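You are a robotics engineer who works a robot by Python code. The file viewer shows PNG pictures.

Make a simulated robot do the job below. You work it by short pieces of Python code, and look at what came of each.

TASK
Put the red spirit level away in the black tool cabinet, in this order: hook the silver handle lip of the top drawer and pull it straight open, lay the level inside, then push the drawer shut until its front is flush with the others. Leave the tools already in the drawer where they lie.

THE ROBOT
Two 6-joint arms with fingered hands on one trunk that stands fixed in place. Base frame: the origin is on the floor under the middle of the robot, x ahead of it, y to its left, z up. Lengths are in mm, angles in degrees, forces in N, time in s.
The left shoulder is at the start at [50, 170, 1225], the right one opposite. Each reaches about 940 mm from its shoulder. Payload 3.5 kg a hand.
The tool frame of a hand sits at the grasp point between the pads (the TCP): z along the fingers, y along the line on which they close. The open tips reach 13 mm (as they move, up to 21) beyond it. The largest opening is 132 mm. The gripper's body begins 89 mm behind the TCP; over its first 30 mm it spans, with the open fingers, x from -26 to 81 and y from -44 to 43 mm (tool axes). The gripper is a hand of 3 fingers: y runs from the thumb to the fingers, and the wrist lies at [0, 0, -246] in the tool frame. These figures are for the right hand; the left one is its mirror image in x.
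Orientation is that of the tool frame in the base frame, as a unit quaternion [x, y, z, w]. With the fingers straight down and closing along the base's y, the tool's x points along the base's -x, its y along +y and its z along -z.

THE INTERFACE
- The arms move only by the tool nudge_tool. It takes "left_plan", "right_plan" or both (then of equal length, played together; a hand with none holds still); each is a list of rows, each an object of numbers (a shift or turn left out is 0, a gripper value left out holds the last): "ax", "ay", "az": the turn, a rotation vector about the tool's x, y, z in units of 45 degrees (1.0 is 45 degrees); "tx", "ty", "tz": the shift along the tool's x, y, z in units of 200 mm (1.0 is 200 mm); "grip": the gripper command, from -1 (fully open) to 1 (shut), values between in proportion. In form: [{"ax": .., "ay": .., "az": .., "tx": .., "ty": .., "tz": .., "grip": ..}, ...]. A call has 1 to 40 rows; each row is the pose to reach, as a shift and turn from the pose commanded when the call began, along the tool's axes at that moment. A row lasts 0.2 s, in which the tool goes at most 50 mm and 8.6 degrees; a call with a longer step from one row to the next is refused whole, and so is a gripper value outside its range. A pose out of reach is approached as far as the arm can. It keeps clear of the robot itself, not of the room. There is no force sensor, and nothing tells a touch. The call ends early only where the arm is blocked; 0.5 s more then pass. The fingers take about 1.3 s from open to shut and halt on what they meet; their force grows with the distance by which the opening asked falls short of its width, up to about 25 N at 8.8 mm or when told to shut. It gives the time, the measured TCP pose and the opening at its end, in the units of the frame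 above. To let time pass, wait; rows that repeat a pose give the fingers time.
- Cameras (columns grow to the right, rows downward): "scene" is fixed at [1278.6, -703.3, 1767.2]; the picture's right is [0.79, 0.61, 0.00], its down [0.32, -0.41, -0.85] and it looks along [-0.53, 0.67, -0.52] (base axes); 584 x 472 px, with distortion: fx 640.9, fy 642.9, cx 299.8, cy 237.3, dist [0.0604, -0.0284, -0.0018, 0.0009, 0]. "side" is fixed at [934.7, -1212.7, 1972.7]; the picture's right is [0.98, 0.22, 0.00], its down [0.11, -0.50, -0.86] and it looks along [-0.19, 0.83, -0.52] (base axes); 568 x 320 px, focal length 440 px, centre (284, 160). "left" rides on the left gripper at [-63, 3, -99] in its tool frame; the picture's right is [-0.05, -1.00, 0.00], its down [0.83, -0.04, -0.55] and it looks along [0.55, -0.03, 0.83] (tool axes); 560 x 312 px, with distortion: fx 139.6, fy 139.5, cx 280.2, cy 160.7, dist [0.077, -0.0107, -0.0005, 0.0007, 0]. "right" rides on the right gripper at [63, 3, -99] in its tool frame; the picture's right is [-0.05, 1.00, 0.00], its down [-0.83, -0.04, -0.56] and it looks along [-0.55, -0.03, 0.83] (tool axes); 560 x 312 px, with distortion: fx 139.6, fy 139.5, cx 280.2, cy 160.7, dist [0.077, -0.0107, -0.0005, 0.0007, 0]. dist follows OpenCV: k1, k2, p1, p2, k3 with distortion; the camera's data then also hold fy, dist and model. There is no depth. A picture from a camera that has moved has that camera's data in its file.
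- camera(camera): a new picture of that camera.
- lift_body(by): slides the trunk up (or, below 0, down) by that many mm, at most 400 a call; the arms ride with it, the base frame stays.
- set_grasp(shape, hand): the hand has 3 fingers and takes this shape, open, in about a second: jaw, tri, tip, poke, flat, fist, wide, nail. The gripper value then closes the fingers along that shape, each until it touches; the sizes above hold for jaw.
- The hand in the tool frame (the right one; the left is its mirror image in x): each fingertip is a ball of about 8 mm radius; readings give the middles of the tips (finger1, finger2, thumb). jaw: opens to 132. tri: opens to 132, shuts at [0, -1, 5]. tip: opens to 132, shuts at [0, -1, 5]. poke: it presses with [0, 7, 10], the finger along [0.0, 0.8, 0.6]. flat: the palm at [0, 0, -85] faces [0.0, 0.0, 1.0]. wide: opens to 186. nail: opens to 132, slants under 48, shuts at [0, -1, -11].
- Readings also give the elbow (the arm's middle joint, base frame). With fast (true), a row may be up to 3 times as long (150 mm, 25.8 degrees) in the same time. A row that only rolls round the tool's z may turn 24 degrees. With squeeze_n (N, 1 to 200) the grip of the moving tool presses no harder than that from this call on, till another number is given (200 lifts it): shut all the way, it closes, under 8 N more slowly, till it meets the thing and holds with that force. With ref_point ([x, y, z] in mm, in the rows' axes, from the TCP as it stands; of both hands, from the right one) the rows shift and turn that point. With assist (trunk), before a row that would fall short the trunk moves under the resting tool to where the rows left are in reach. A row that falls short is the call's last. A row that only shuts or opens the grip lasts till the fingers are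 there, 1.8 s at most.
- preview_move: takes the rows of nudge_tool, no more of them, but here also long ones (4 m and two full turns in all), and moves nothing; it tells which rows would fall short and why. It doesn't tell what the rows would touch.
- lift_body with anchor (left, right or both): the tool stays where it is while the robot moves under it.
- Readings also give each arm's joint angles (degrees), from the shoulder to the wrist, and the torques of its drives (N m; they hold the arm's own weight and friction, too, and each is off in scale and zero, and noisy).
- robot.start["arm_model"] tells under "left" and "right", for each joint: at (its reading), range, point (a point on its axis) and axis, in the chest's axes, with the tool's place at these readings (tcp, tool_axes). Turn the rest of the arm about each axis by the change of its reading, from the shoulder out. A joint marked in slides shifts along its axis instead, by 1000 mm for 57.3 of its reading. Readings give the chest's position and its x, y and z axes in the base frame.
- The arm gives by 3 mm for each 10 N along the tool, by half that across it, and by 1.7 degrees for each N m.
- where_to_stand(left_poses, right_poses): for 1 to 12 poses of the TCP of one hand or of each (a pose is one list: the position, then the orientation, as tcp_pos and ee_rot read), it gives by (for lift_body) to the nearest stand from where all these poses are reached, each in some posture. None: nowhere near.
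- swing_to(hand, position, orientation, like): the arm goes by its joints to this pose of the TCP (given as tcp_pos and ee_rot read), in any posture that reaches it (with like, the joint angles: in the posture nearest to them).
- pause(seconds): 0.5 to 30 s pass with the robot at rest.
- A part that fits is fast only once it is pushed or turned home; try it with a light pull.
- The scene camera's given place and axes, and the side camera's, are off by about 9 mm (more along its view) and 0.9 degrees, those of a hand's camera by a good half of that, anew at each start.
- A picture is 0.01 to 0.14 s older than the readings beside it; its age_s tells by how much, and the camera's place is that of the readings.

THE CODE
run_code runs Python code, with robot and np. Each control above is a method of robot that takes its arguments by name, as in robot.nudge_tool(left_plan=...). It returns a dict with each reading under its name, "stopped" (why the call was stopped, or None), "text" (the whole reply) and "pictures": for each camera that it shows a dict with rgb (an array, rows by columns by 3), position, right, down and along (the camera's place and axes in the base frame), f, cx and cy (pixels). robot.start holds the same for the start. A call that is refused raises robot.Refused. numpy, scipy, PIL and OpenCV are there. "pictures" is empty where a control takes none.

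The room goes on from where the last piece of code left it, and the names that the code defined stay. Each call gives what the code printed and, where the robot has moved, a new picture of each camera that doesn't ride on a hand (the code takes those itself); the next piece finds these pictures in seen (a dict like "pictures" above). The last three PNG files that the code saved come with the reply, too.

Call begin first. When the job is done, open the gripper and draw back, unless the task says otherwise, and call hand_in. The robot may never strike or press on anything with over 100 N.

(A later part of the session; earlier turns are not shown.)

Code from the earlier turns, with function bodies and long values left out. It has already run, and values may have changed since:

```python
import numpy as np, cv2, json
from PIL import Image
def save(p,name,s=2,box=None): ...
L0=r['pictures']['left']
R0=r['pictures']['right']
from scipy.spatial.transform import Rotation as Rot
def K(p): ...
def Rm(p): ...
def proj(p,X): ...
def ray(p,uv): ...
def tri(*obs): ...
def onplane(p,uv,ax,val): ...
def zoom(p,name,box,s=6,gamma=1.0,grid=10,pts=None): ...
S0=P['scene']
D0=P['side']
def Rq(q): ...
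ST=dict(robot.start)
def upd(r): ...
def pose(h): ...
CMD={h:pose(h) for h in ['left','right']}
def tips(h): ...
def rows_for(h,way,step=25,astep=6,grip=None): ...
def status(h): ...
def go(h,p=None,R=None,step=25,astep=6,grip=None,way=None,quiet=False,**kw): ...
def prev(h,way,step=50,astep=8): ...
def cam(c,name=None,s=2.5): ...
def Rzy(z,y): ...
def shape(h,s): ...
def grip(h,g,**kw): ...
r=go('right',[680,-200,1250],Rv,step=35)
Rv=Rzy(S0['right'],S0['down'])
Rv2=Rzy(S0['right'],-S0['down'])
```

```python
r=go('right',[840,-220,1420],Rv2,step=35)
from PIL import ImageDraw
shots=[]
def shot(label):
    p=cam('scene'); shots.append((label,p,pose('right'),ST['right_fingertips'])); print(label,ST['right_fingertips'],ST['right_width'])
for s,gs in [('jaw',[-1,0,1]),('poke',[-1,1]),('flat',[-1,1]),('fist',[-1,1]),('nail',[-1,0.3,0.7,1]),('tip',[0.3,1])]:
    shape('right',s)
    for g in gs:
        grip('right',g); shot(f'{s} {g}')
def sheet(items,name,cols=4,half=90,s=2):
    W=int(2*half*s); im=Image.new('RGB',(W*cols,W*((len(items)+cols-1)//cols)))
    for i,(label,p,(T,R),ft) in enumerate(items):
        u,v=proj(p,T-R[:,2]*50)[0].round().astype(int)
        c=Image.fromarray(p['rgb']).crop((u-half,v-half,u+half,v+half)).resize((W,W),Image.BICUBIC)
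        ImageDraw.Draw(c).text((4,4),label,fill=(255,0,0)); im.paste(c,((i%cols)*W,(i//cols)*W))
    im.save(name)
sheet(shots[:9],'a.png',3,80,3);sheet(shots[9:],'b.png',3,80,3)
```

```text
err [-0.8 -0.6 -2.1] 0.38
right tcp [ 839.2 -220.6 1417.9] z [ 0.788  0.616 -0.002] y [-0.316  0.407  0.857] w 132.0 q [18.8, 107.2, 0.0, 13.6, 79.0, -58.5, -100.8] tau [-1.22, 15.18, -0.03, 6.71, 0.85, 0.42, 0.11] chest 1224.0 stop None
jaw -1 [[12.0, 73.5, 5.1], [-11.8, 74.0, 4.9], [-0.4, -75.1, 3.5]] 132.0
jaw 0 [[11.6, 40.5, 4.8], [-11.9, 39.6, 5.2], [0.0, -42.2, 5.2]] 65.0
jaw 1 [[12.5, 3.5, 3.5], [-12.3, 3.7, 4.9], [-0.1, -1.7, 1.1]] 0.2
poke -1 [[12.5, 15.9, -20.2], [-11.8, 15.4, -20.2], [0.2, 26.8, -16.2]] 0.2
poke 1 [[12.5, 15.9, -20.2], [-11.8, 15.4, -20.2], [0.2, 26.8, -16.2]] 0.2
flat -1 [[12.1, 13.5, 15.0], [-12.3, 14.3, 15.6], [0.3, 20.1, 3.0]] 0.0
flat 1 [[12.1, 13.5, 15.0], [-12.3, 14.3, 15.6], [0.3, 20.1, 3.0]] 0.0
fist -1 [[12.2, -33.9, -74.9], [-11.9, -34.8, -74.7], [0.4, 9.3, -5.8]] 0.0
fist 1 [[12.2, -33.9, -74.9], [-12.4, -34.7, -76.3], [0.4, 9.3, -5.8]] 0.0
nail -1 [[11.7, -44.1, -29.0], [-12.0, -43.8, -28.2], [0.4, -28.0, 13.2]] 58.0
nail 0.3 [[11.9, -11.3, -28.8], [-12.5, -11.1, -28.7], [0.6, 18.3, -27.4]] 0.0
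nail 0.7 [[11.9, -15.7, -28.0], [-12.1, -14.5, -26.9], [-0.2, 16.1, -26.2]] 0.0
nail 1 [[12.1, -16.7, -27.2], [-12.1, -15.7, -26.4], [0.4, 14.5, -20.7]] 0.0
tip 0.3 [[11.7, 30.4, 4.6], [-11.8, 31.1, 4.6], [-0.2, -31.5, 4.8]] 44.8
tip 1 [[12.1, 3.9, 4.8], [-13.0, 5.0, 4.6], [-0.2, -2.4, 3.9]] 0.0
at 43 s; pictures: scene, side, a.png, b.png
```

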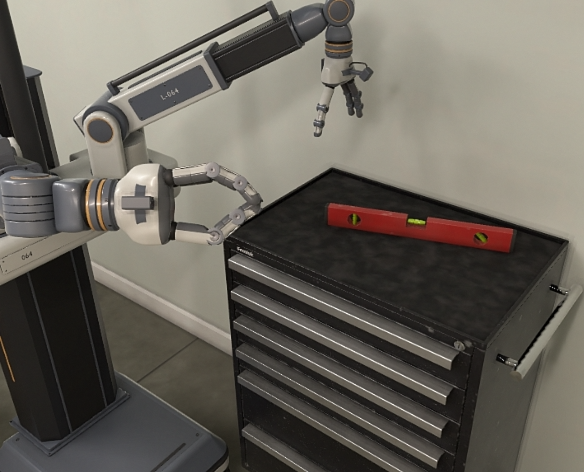

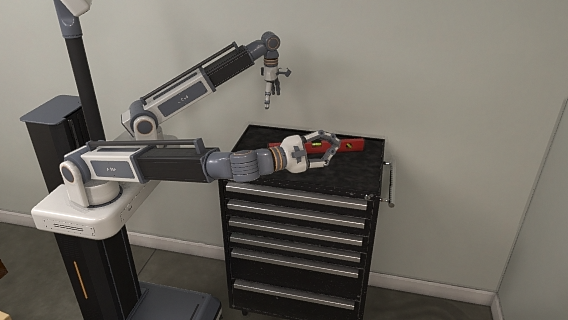

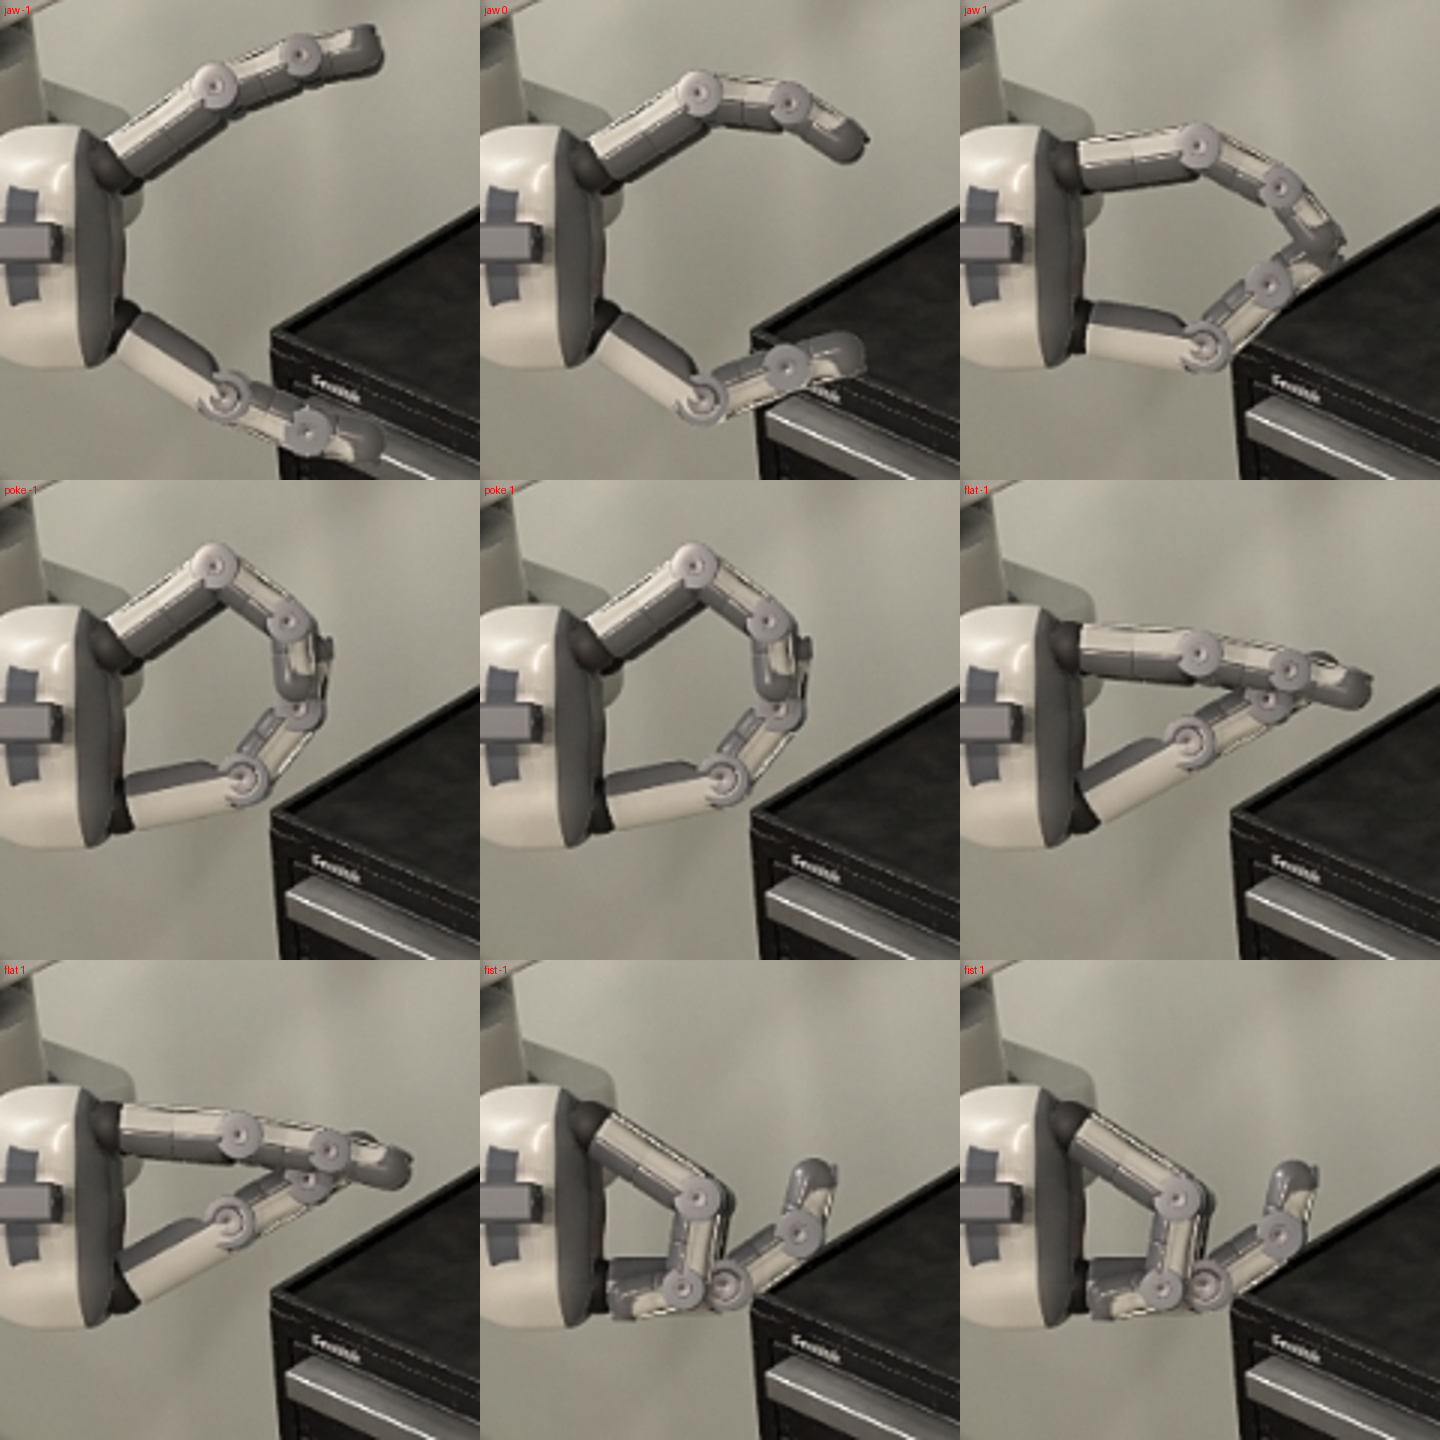

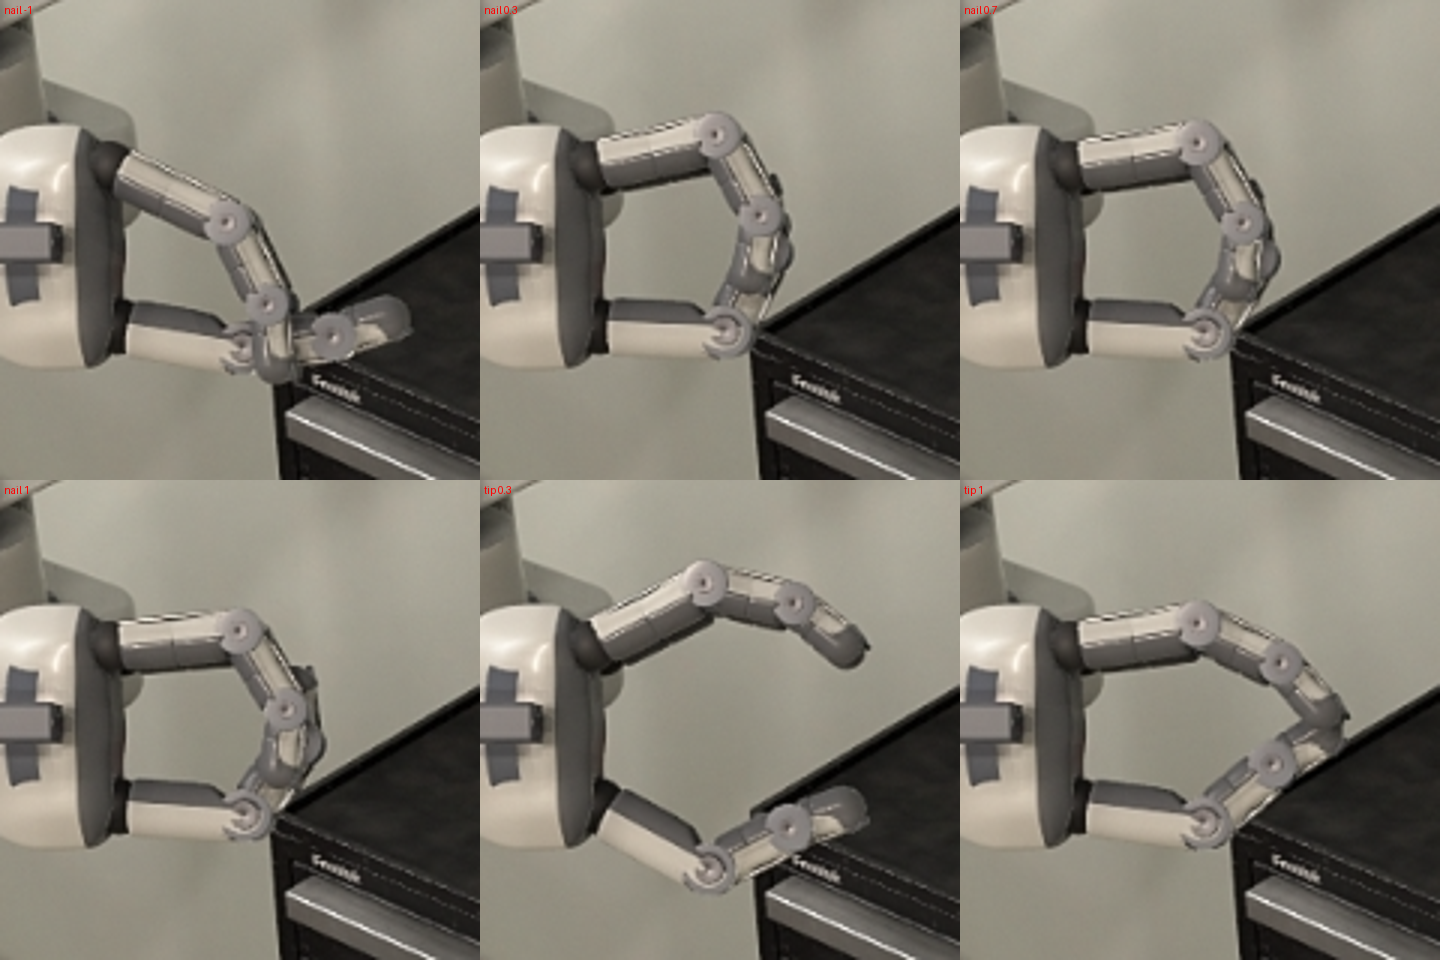

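```python
shots2=shots; shots=[]
shape('right','jaw'); grip('right',-1); shot('jaw open')
shape('right','nail')
for g in [-1,0.2,0.5,0.7]:
    grip('right',g); shot(f'nail {g}')
grip('right',-1)
shape('right','jaw'); grip('right',-1)
shape('right','fist'); upd(robot.pause(seconds=1)); shot('fist')
sheet(shots,'a.png',3,80,3)
cam('right','b.png')
print('chest front-left top', tri((S0,(176,160)),(L0,(835/2.5,560/2.5))))
print('chest led', tri((S0,(137,203)),(D0,(168.5,166))))
```

```text
jaw open [[12.4, 73.8, 4.9], [-12.5, 74.4, 4.5], [0.1, -76.0, 3.2]] 131.7
nail -1 [[12.4, 73.8, 4.9], [-12.5, 74.4, 4.5], [-0.5, -75.0, 3.4]] 130.8
nail 0.2 [[12.1, 33.8, -8.2], [-11.8, 34.6, -8.0], [-0.5, -35.7, -6.9]] 52.9
nail 0.5 [[12.1, 24.0, -10.3], [-11.5, 23.4, -10.4], [-0.3, -26.0, -12.3]] 32.5
nail 0.7 [[11.9, 16.8, -10.8], [-12.5, 17.9, -11.1], [0.0, -19.1, -12.5]] 19.8
fist [[11.6, -34.5, -76.1], [-12.1, -33.5, -76.6], [0.2, 9.0, -6.0]] 0.1
chest front-left top (array([ 140.9,  267.6, 1079.3]), [20.0, 20.0])
chest led (array([ 180.4,   97. , 1068. ]), [4.2, 4.2])
at 57 s; pictures: scene, side, a.png, b.png
```

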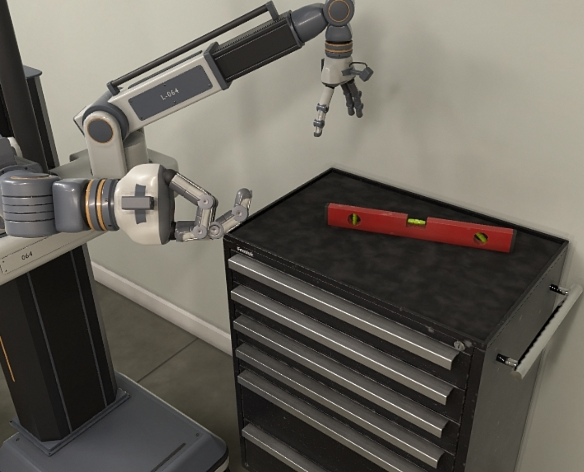

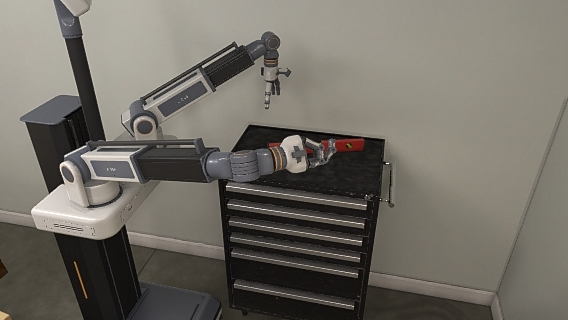

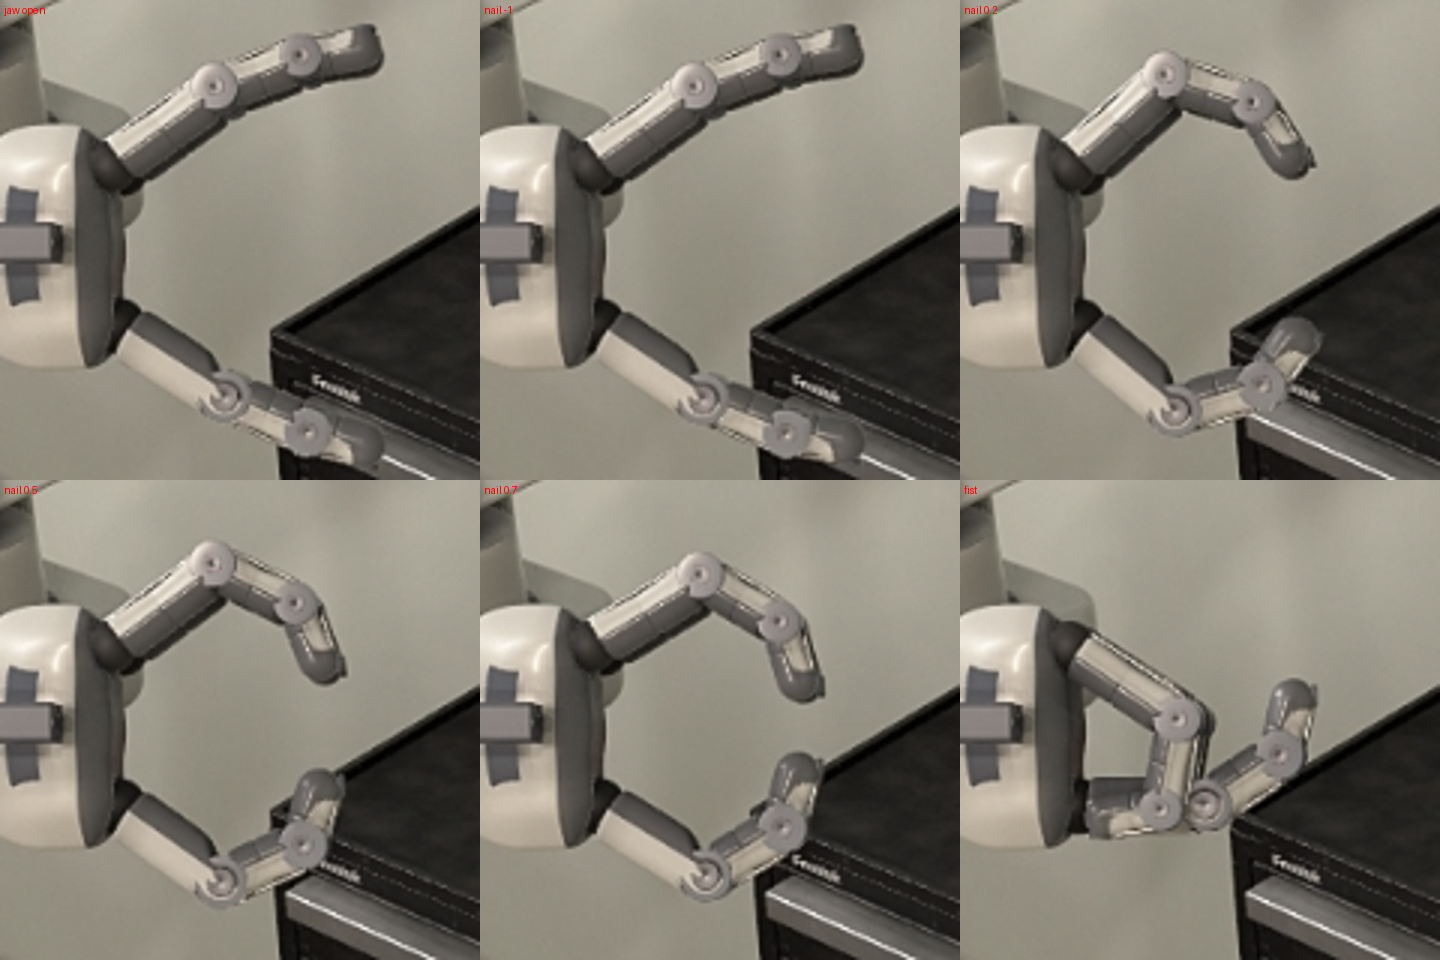

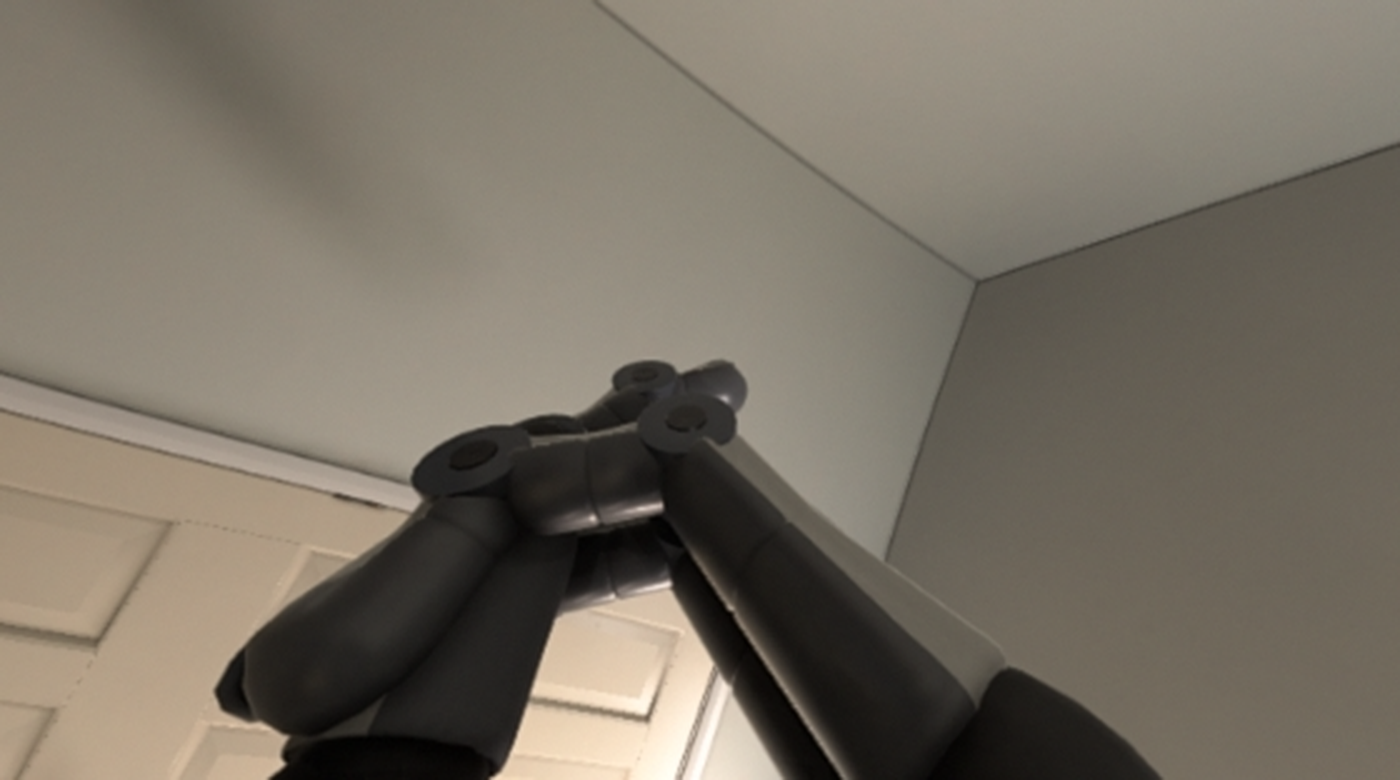

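```python
Rl=Rzy([0.7,0.35,-0.6],[-0.45,0.9,0])
print(prev('left',[([600,440,1400],Rl)]))
go('left',[600,440,1400],Rl)
r=upd(robot.lift_body(by=-180))
for h in CMD: CMD[h]=pose(h); status(h)
RH=Rzy([0,1,0],[0,0,1])
print(prev('right',[([655,50,1100],RH),([655,70,920],RH)]))
```

```text
every row is in reach
left fingertips at the last pose, as now bent (base frame): [[576.0, 510.0, 1407.0], [563.0, 503.0, 1388.0], [636.0, 373.0, 1398.0]]
err [-1.9  1.5  1.8] 0.42
left tcp [ 598.1  441.5 1401.8] z [ 0.715  0.354 -0.603] y [-0.445  0.896 -0.002] w 131.7 q [26.4, 128.2, 0.0, 6.1, 0.0, -75.3, 90.1] tau [0.8, 11.02, -0.44, 14.2, 0.27, 0.89, -0.05] chest 1224.0 stop None
left tcp [ 597.6  441.5 1221. ] z [ 0.715  0.354 -0.603] y [-0.445  0.896 -0.002] w 131.7 q [26.4, 128.4, 0.0, 6.2, 0.0, -75.5, 90.1] tau [-0.02, 10.41, -0.35, 13.88, 0.14, 0.98, 0.0] chest 1042.7 stop None
right tcp [ 839.4 -220.6 1238.6] z [ 0.788  0.616 -0.002] y [-0.316  0.407  0.857] w 0.1 q [18.8, 107.4, 0.0, 13.6, 78.8, -58.5, -100.5] tau [-0.79, 15.2, -0.07, 7.0, 0.88, 0.27, 0.04] chest 1042.7 stop None
every row is in reach
right fingertips at the last pose, as now bent (base frame): [[645.0, -6.0, 885.0], [669.0, -7.0, 885.0], [657.0, 64.0, 927.0]]
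at 63 s; pictures: scene, side
```

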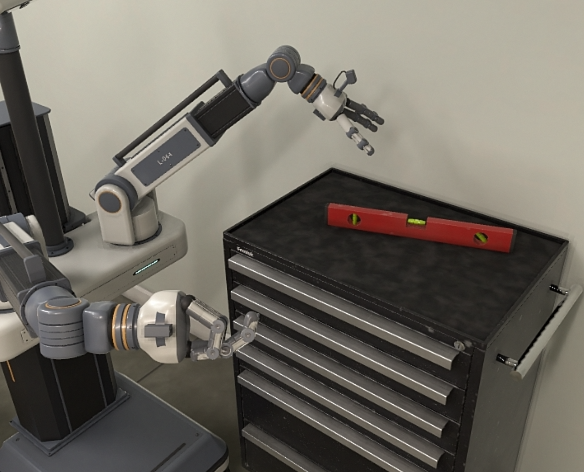

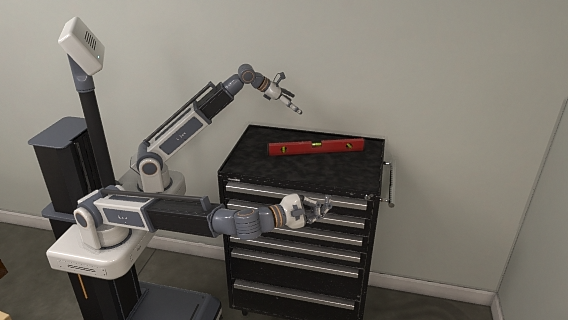

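```python
RV=[];SV=[]
def snap(name=None):
    p=cam('right',name); RV.append((p,pose('right'))); SV.append((cam('scene'),cam('side'),tips('right')))
    return p
go('right',way=[([655,50,1100],RH),([655,100,1030],RH)],step=35); upd(robot.pause(seconds=0.5)); snap('a.png')
go('right',[655,100,915],RH); upd(robot.pause(seconds=0.5)); snap('b.png')
go('right',[500,100,915],RH); upd(robot.pause(seconds=0.5)); snap('c.png')
```

```text
err [ 1.5 -0.6 -1.5] 0.49
right tcp [ 656.5   99.4 1028.5] z [ 0.003  1.    -0.006] y [-0.006  0.006  1.   ] w 0.1 q [-2.1, 88.8, 0.0, 10.6, 89.9, -87.7, -91.5] tau [-1.28, 14.99, -0.29, -0.63, 0.94, 0.03, 0.13] chest 1042.7 stop None
err [ 2.9  1.8 -2.1] 0.49
right tcp [657.9 101.8 912.9] z [ 0.003  1.    -0.006] y [-0.006  0.006  1.   ] w 0.1 q [-2.4, 78.2, 0.0, 11.4, 90.4, -87.4, -102.1] tau [-1.15, 14.99, 0.11, -5.06, 0.89, -0.09, 0.13] chest 1042.7 stop None
err [ 2.6  0.3 -2.6] 0.47
right tcp [502.6 100.3 912.4] z [ 0.004  1.    -0.006] y [-0.004  0.006  1.   ] w 0.1 q [-3.1, 74.1, 0.0, 2.8, 90.7, -86.6, -106.2] tau [-0.96, 11.34, 0.07, -6.47, 0.88, -0.33, 0.14] chest 1042.7 stop None
at 71 s; pictures: scene, side, a.png, b.png, c.png
```

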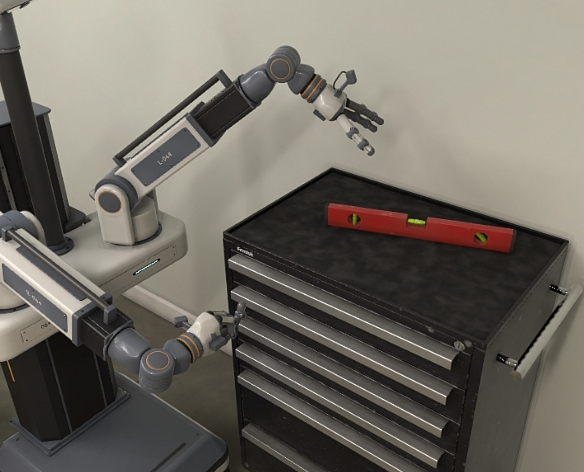

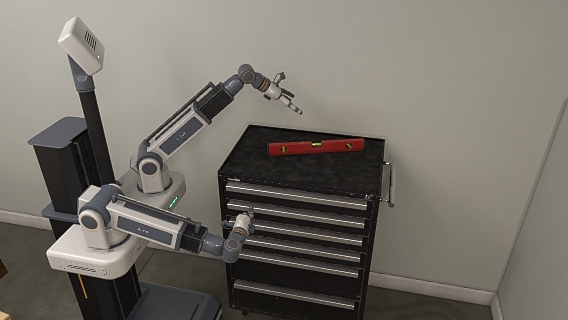

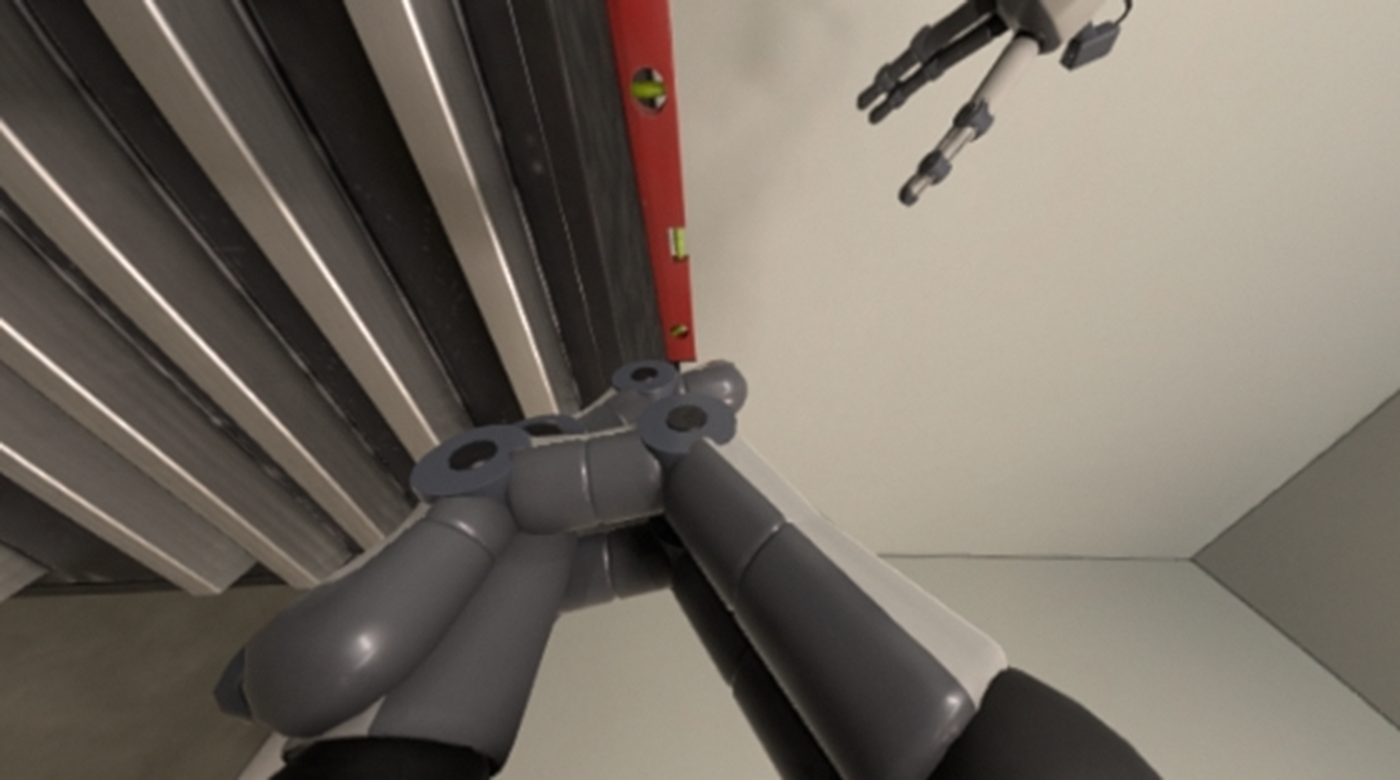

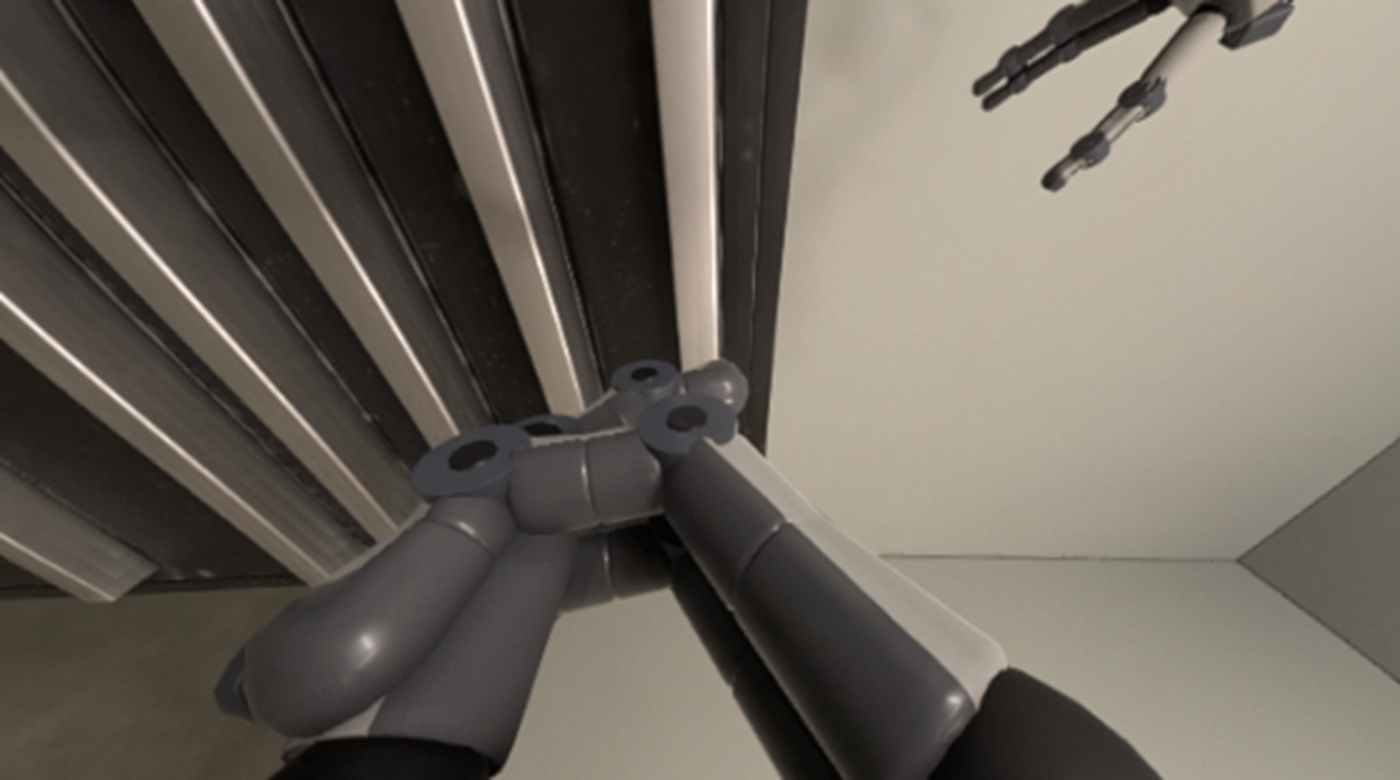

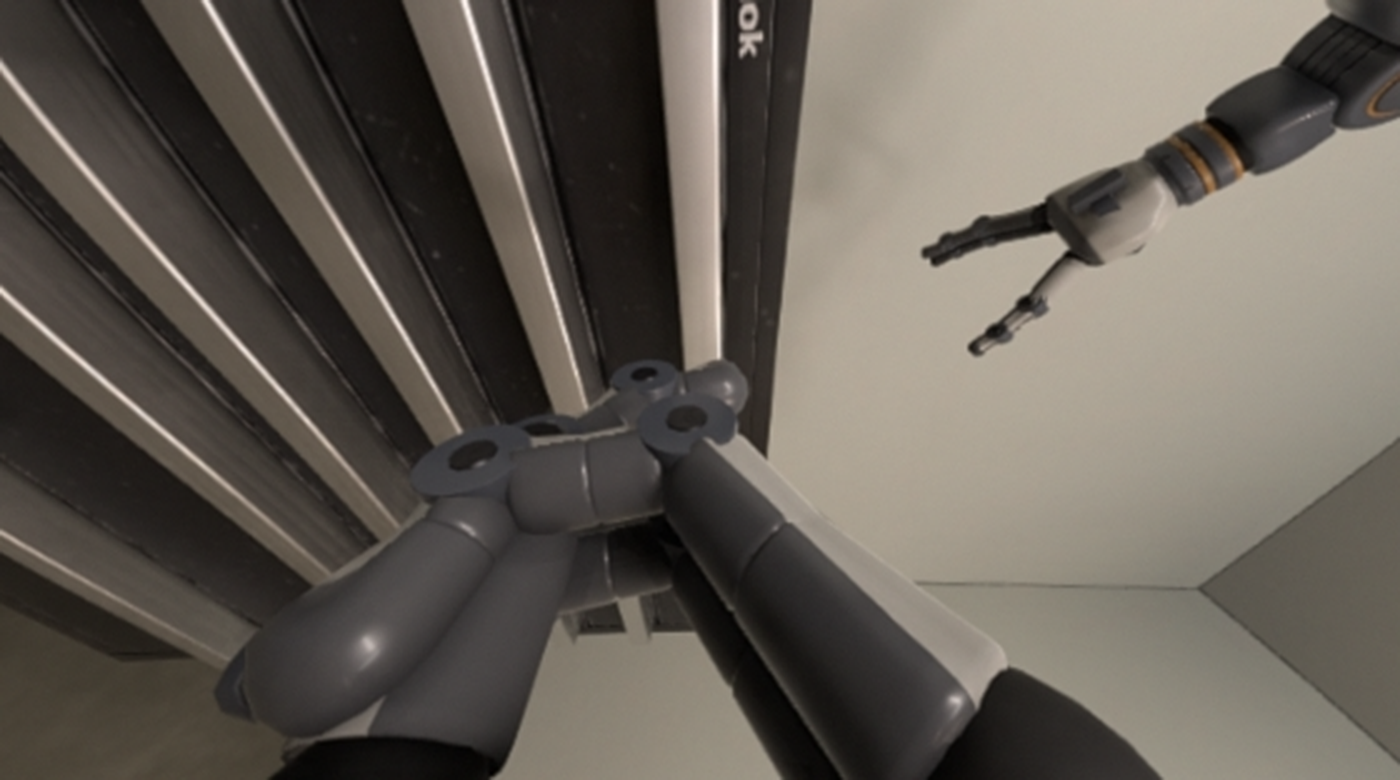

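```python
go('right',[655,140,800],RH); upd(robot.pause(seconds=0.5)); snap('a.png')
go('right',[655,160,885],RH); upd(robot.pause(seconds=0.5)); snap('b.png')
from scipy.ndimage import map_coordinates, gaussian_filter1d
def unwrap(p,phis,psis):
    ph,ps=np.meshgrid(np.radians(phis),np.radians(psis))
    d=np.stack([np.sin(ps),np.cos(ps)*np.cos(ph),np.cos(ps)*np.sin(ph)],-1).reshape(-1,3)
    uv=proj(p,p['position']+d*200)
    g=p['rgb'].astype(float).mean(2)
    return map_coordinates(g,[uv[:,1],uv[:,0]],order=1,cval=0).reshape(ph.shape)
phis=np.arange(-65,50,0.1);psis=np.arange(-12,25,0.25)
ims=[unwrap(p,phis,psis) for p,_ in RV]
im=Image.fromarray((255*(np.vstack(ims)/255)**0.6).astype(np.uint8)).convert('RGB');d=ImageDraw.Draw(im)
for a in range(-60,50,10):
    for k in range(len(ims)): d.text(((a+65)*10,k*len(psis)),'|%d'%a,fill=(255,0,0))
im.save('c.png')
for p,_ in RV: print(p['position'])
```

```text
err [ 1.7 -0.2 -1.8] 0.41
right tcp [656.7 139.8 798.2] z [ 0.001  1.    -0.006] y [-0.004  0.006  1.   ] w 0.1 q [-6.0, 68.3, 0.0, 13.5, 92.1, -84.3, -112.1] tau [-0.88, 14.29, 0.29, -8.21, 0.92, -0.26, 0.0] chest 1042.7 stop None
err [ 2.9  0.8 -0.4] 0.47
right tcp [657.9 160.8 884.6] z [ 0.004  1.    -0.006] y [-0.004  0.006  1.   ] w 0.1 q [-7.9, 75.6, 0.0, 12.1, 91.6, -82.1, -104.7] tau [-1.36, 13.83, -0.3, -5.35, 1.01, -0.24, 0.01] chest 1042.6 stop None
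[ 5.9230e+02 -1.0000e-01  1.0315e+03]
[594.    3.8 917.9]
[438.5   3.  916.2]
[593.7  42.6 802. ]
[595.4  62.3 885.7]
at 75 s; pictures: scene, side, a.png, b.png, c.png
```

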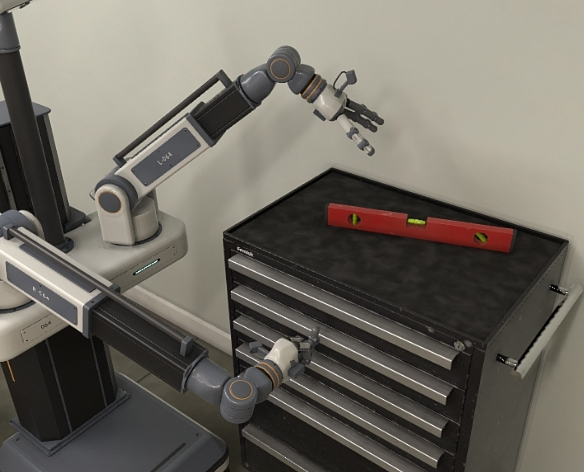

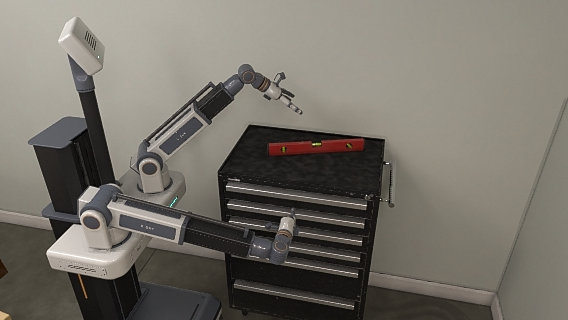

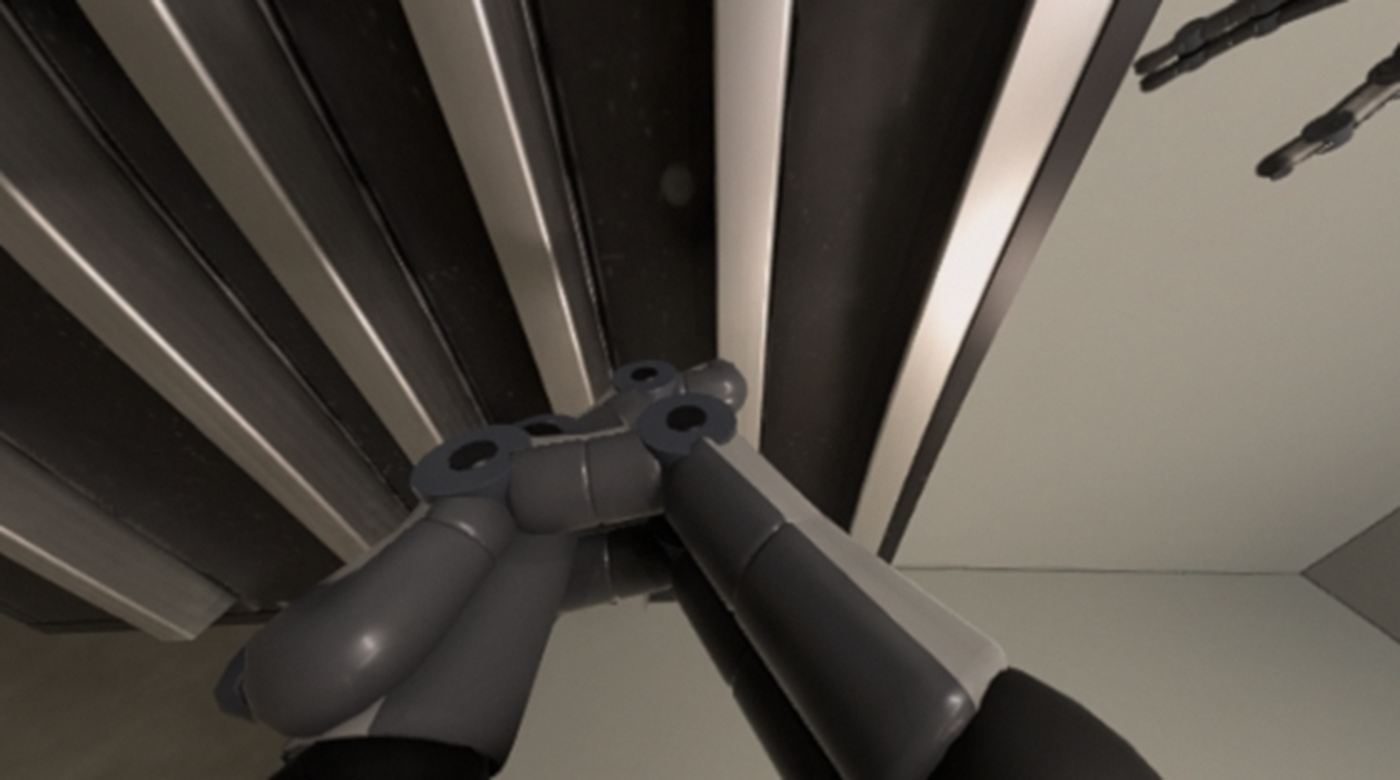

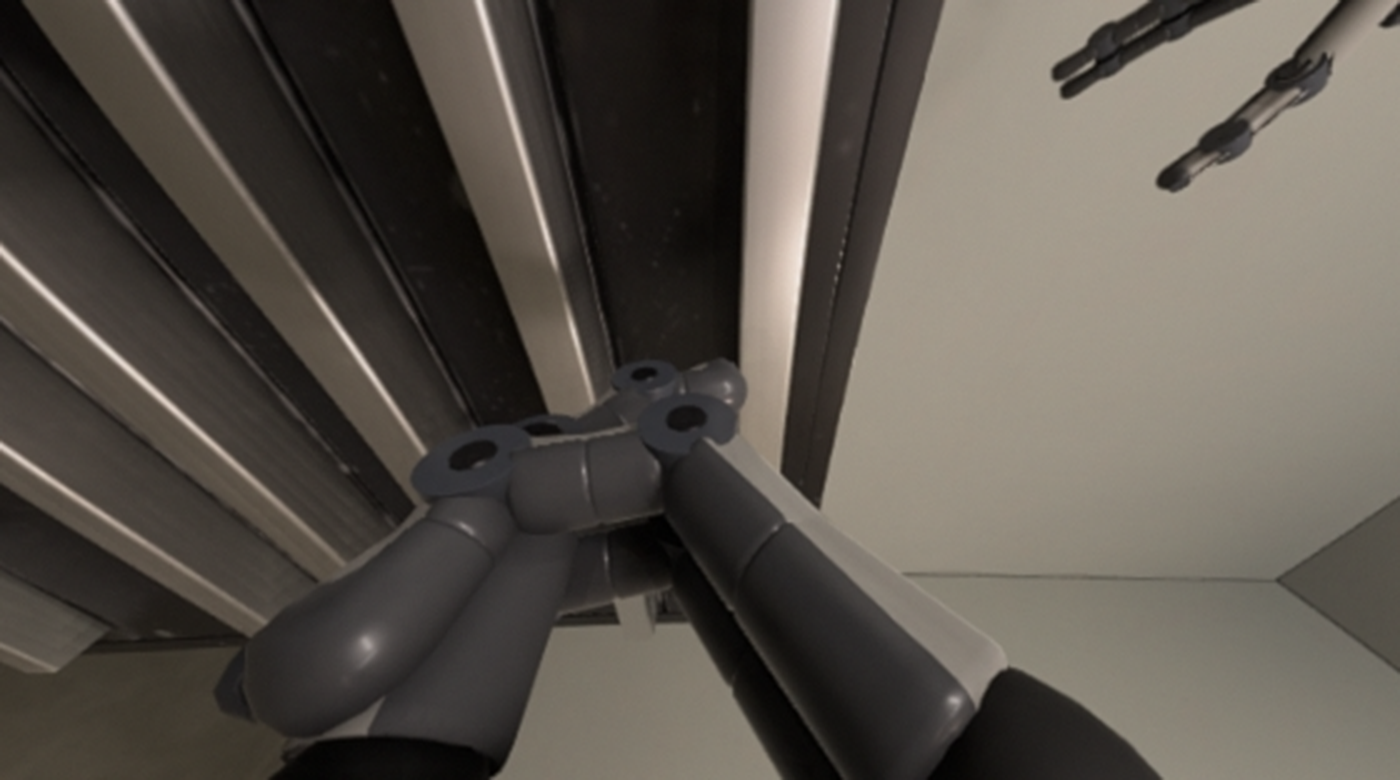

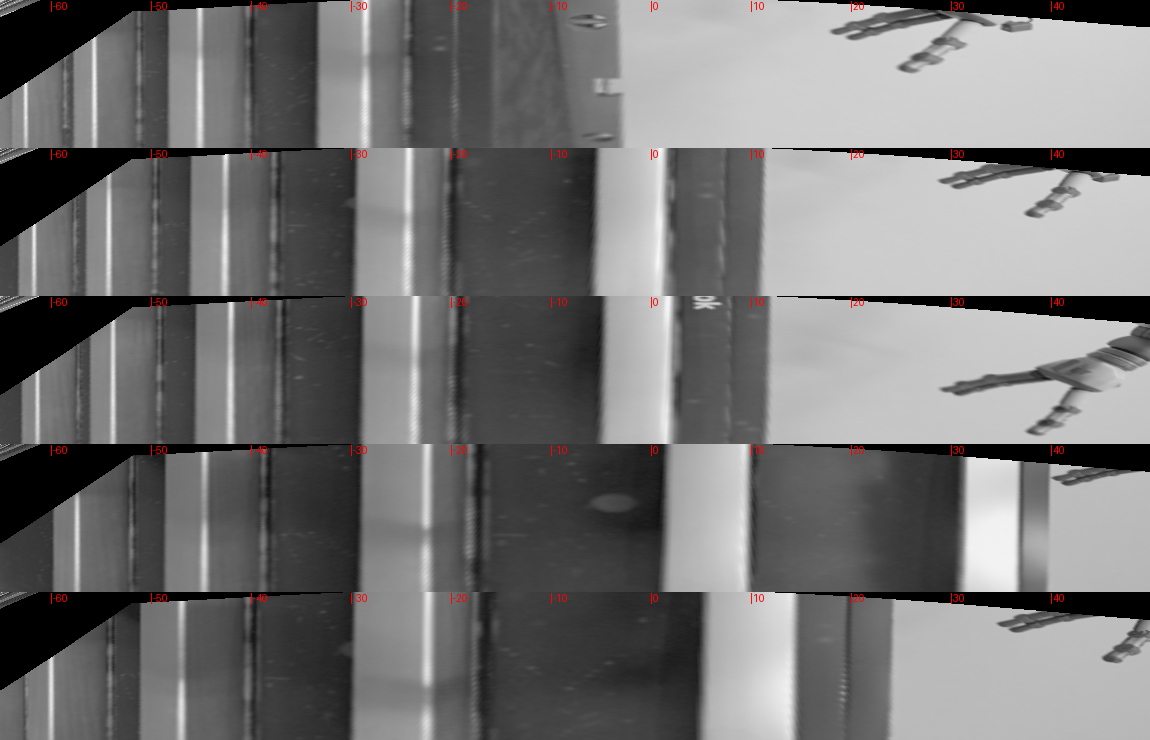

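```python
p,(T,R)=RV[-1]
print(proj(p,tips('right')), proj(p,tips('left')))
zoom(p,'a.png',(230,120,330,200),10,0.6,pts=proj(p,tips('right')))
zoom(p,'b.png',(400,0,520,100),8,0.8,pts=proj(p,tips('left')))
T0=np.array(robot.start['right_tcp_pos']);R0r=Rq(robot.start['right_ee_rot'])
t0=T0+np.array(robot.start['right_fingertips'])@R0r.T
print(proj(R0,t0))
zoom(R0,'c.png',(140,100,420,200),5,0.6,pts=proj(R0,t0))
```

```text
[[177.80007673 257.27673034]
 [202.97752085 288.93154368]
 [294.06500516 160.51859234]] [[430.46859865  37.24938805]
 [426.30612528  30.62979947]
 [472.51433328  71.96579339]]
[[372.76312652 137.65870047]
 [364.67433383 163.06495777]
 [190.24406903 160.90017683]]
at 75 s; pictures: a.png, b.png, c.png
```

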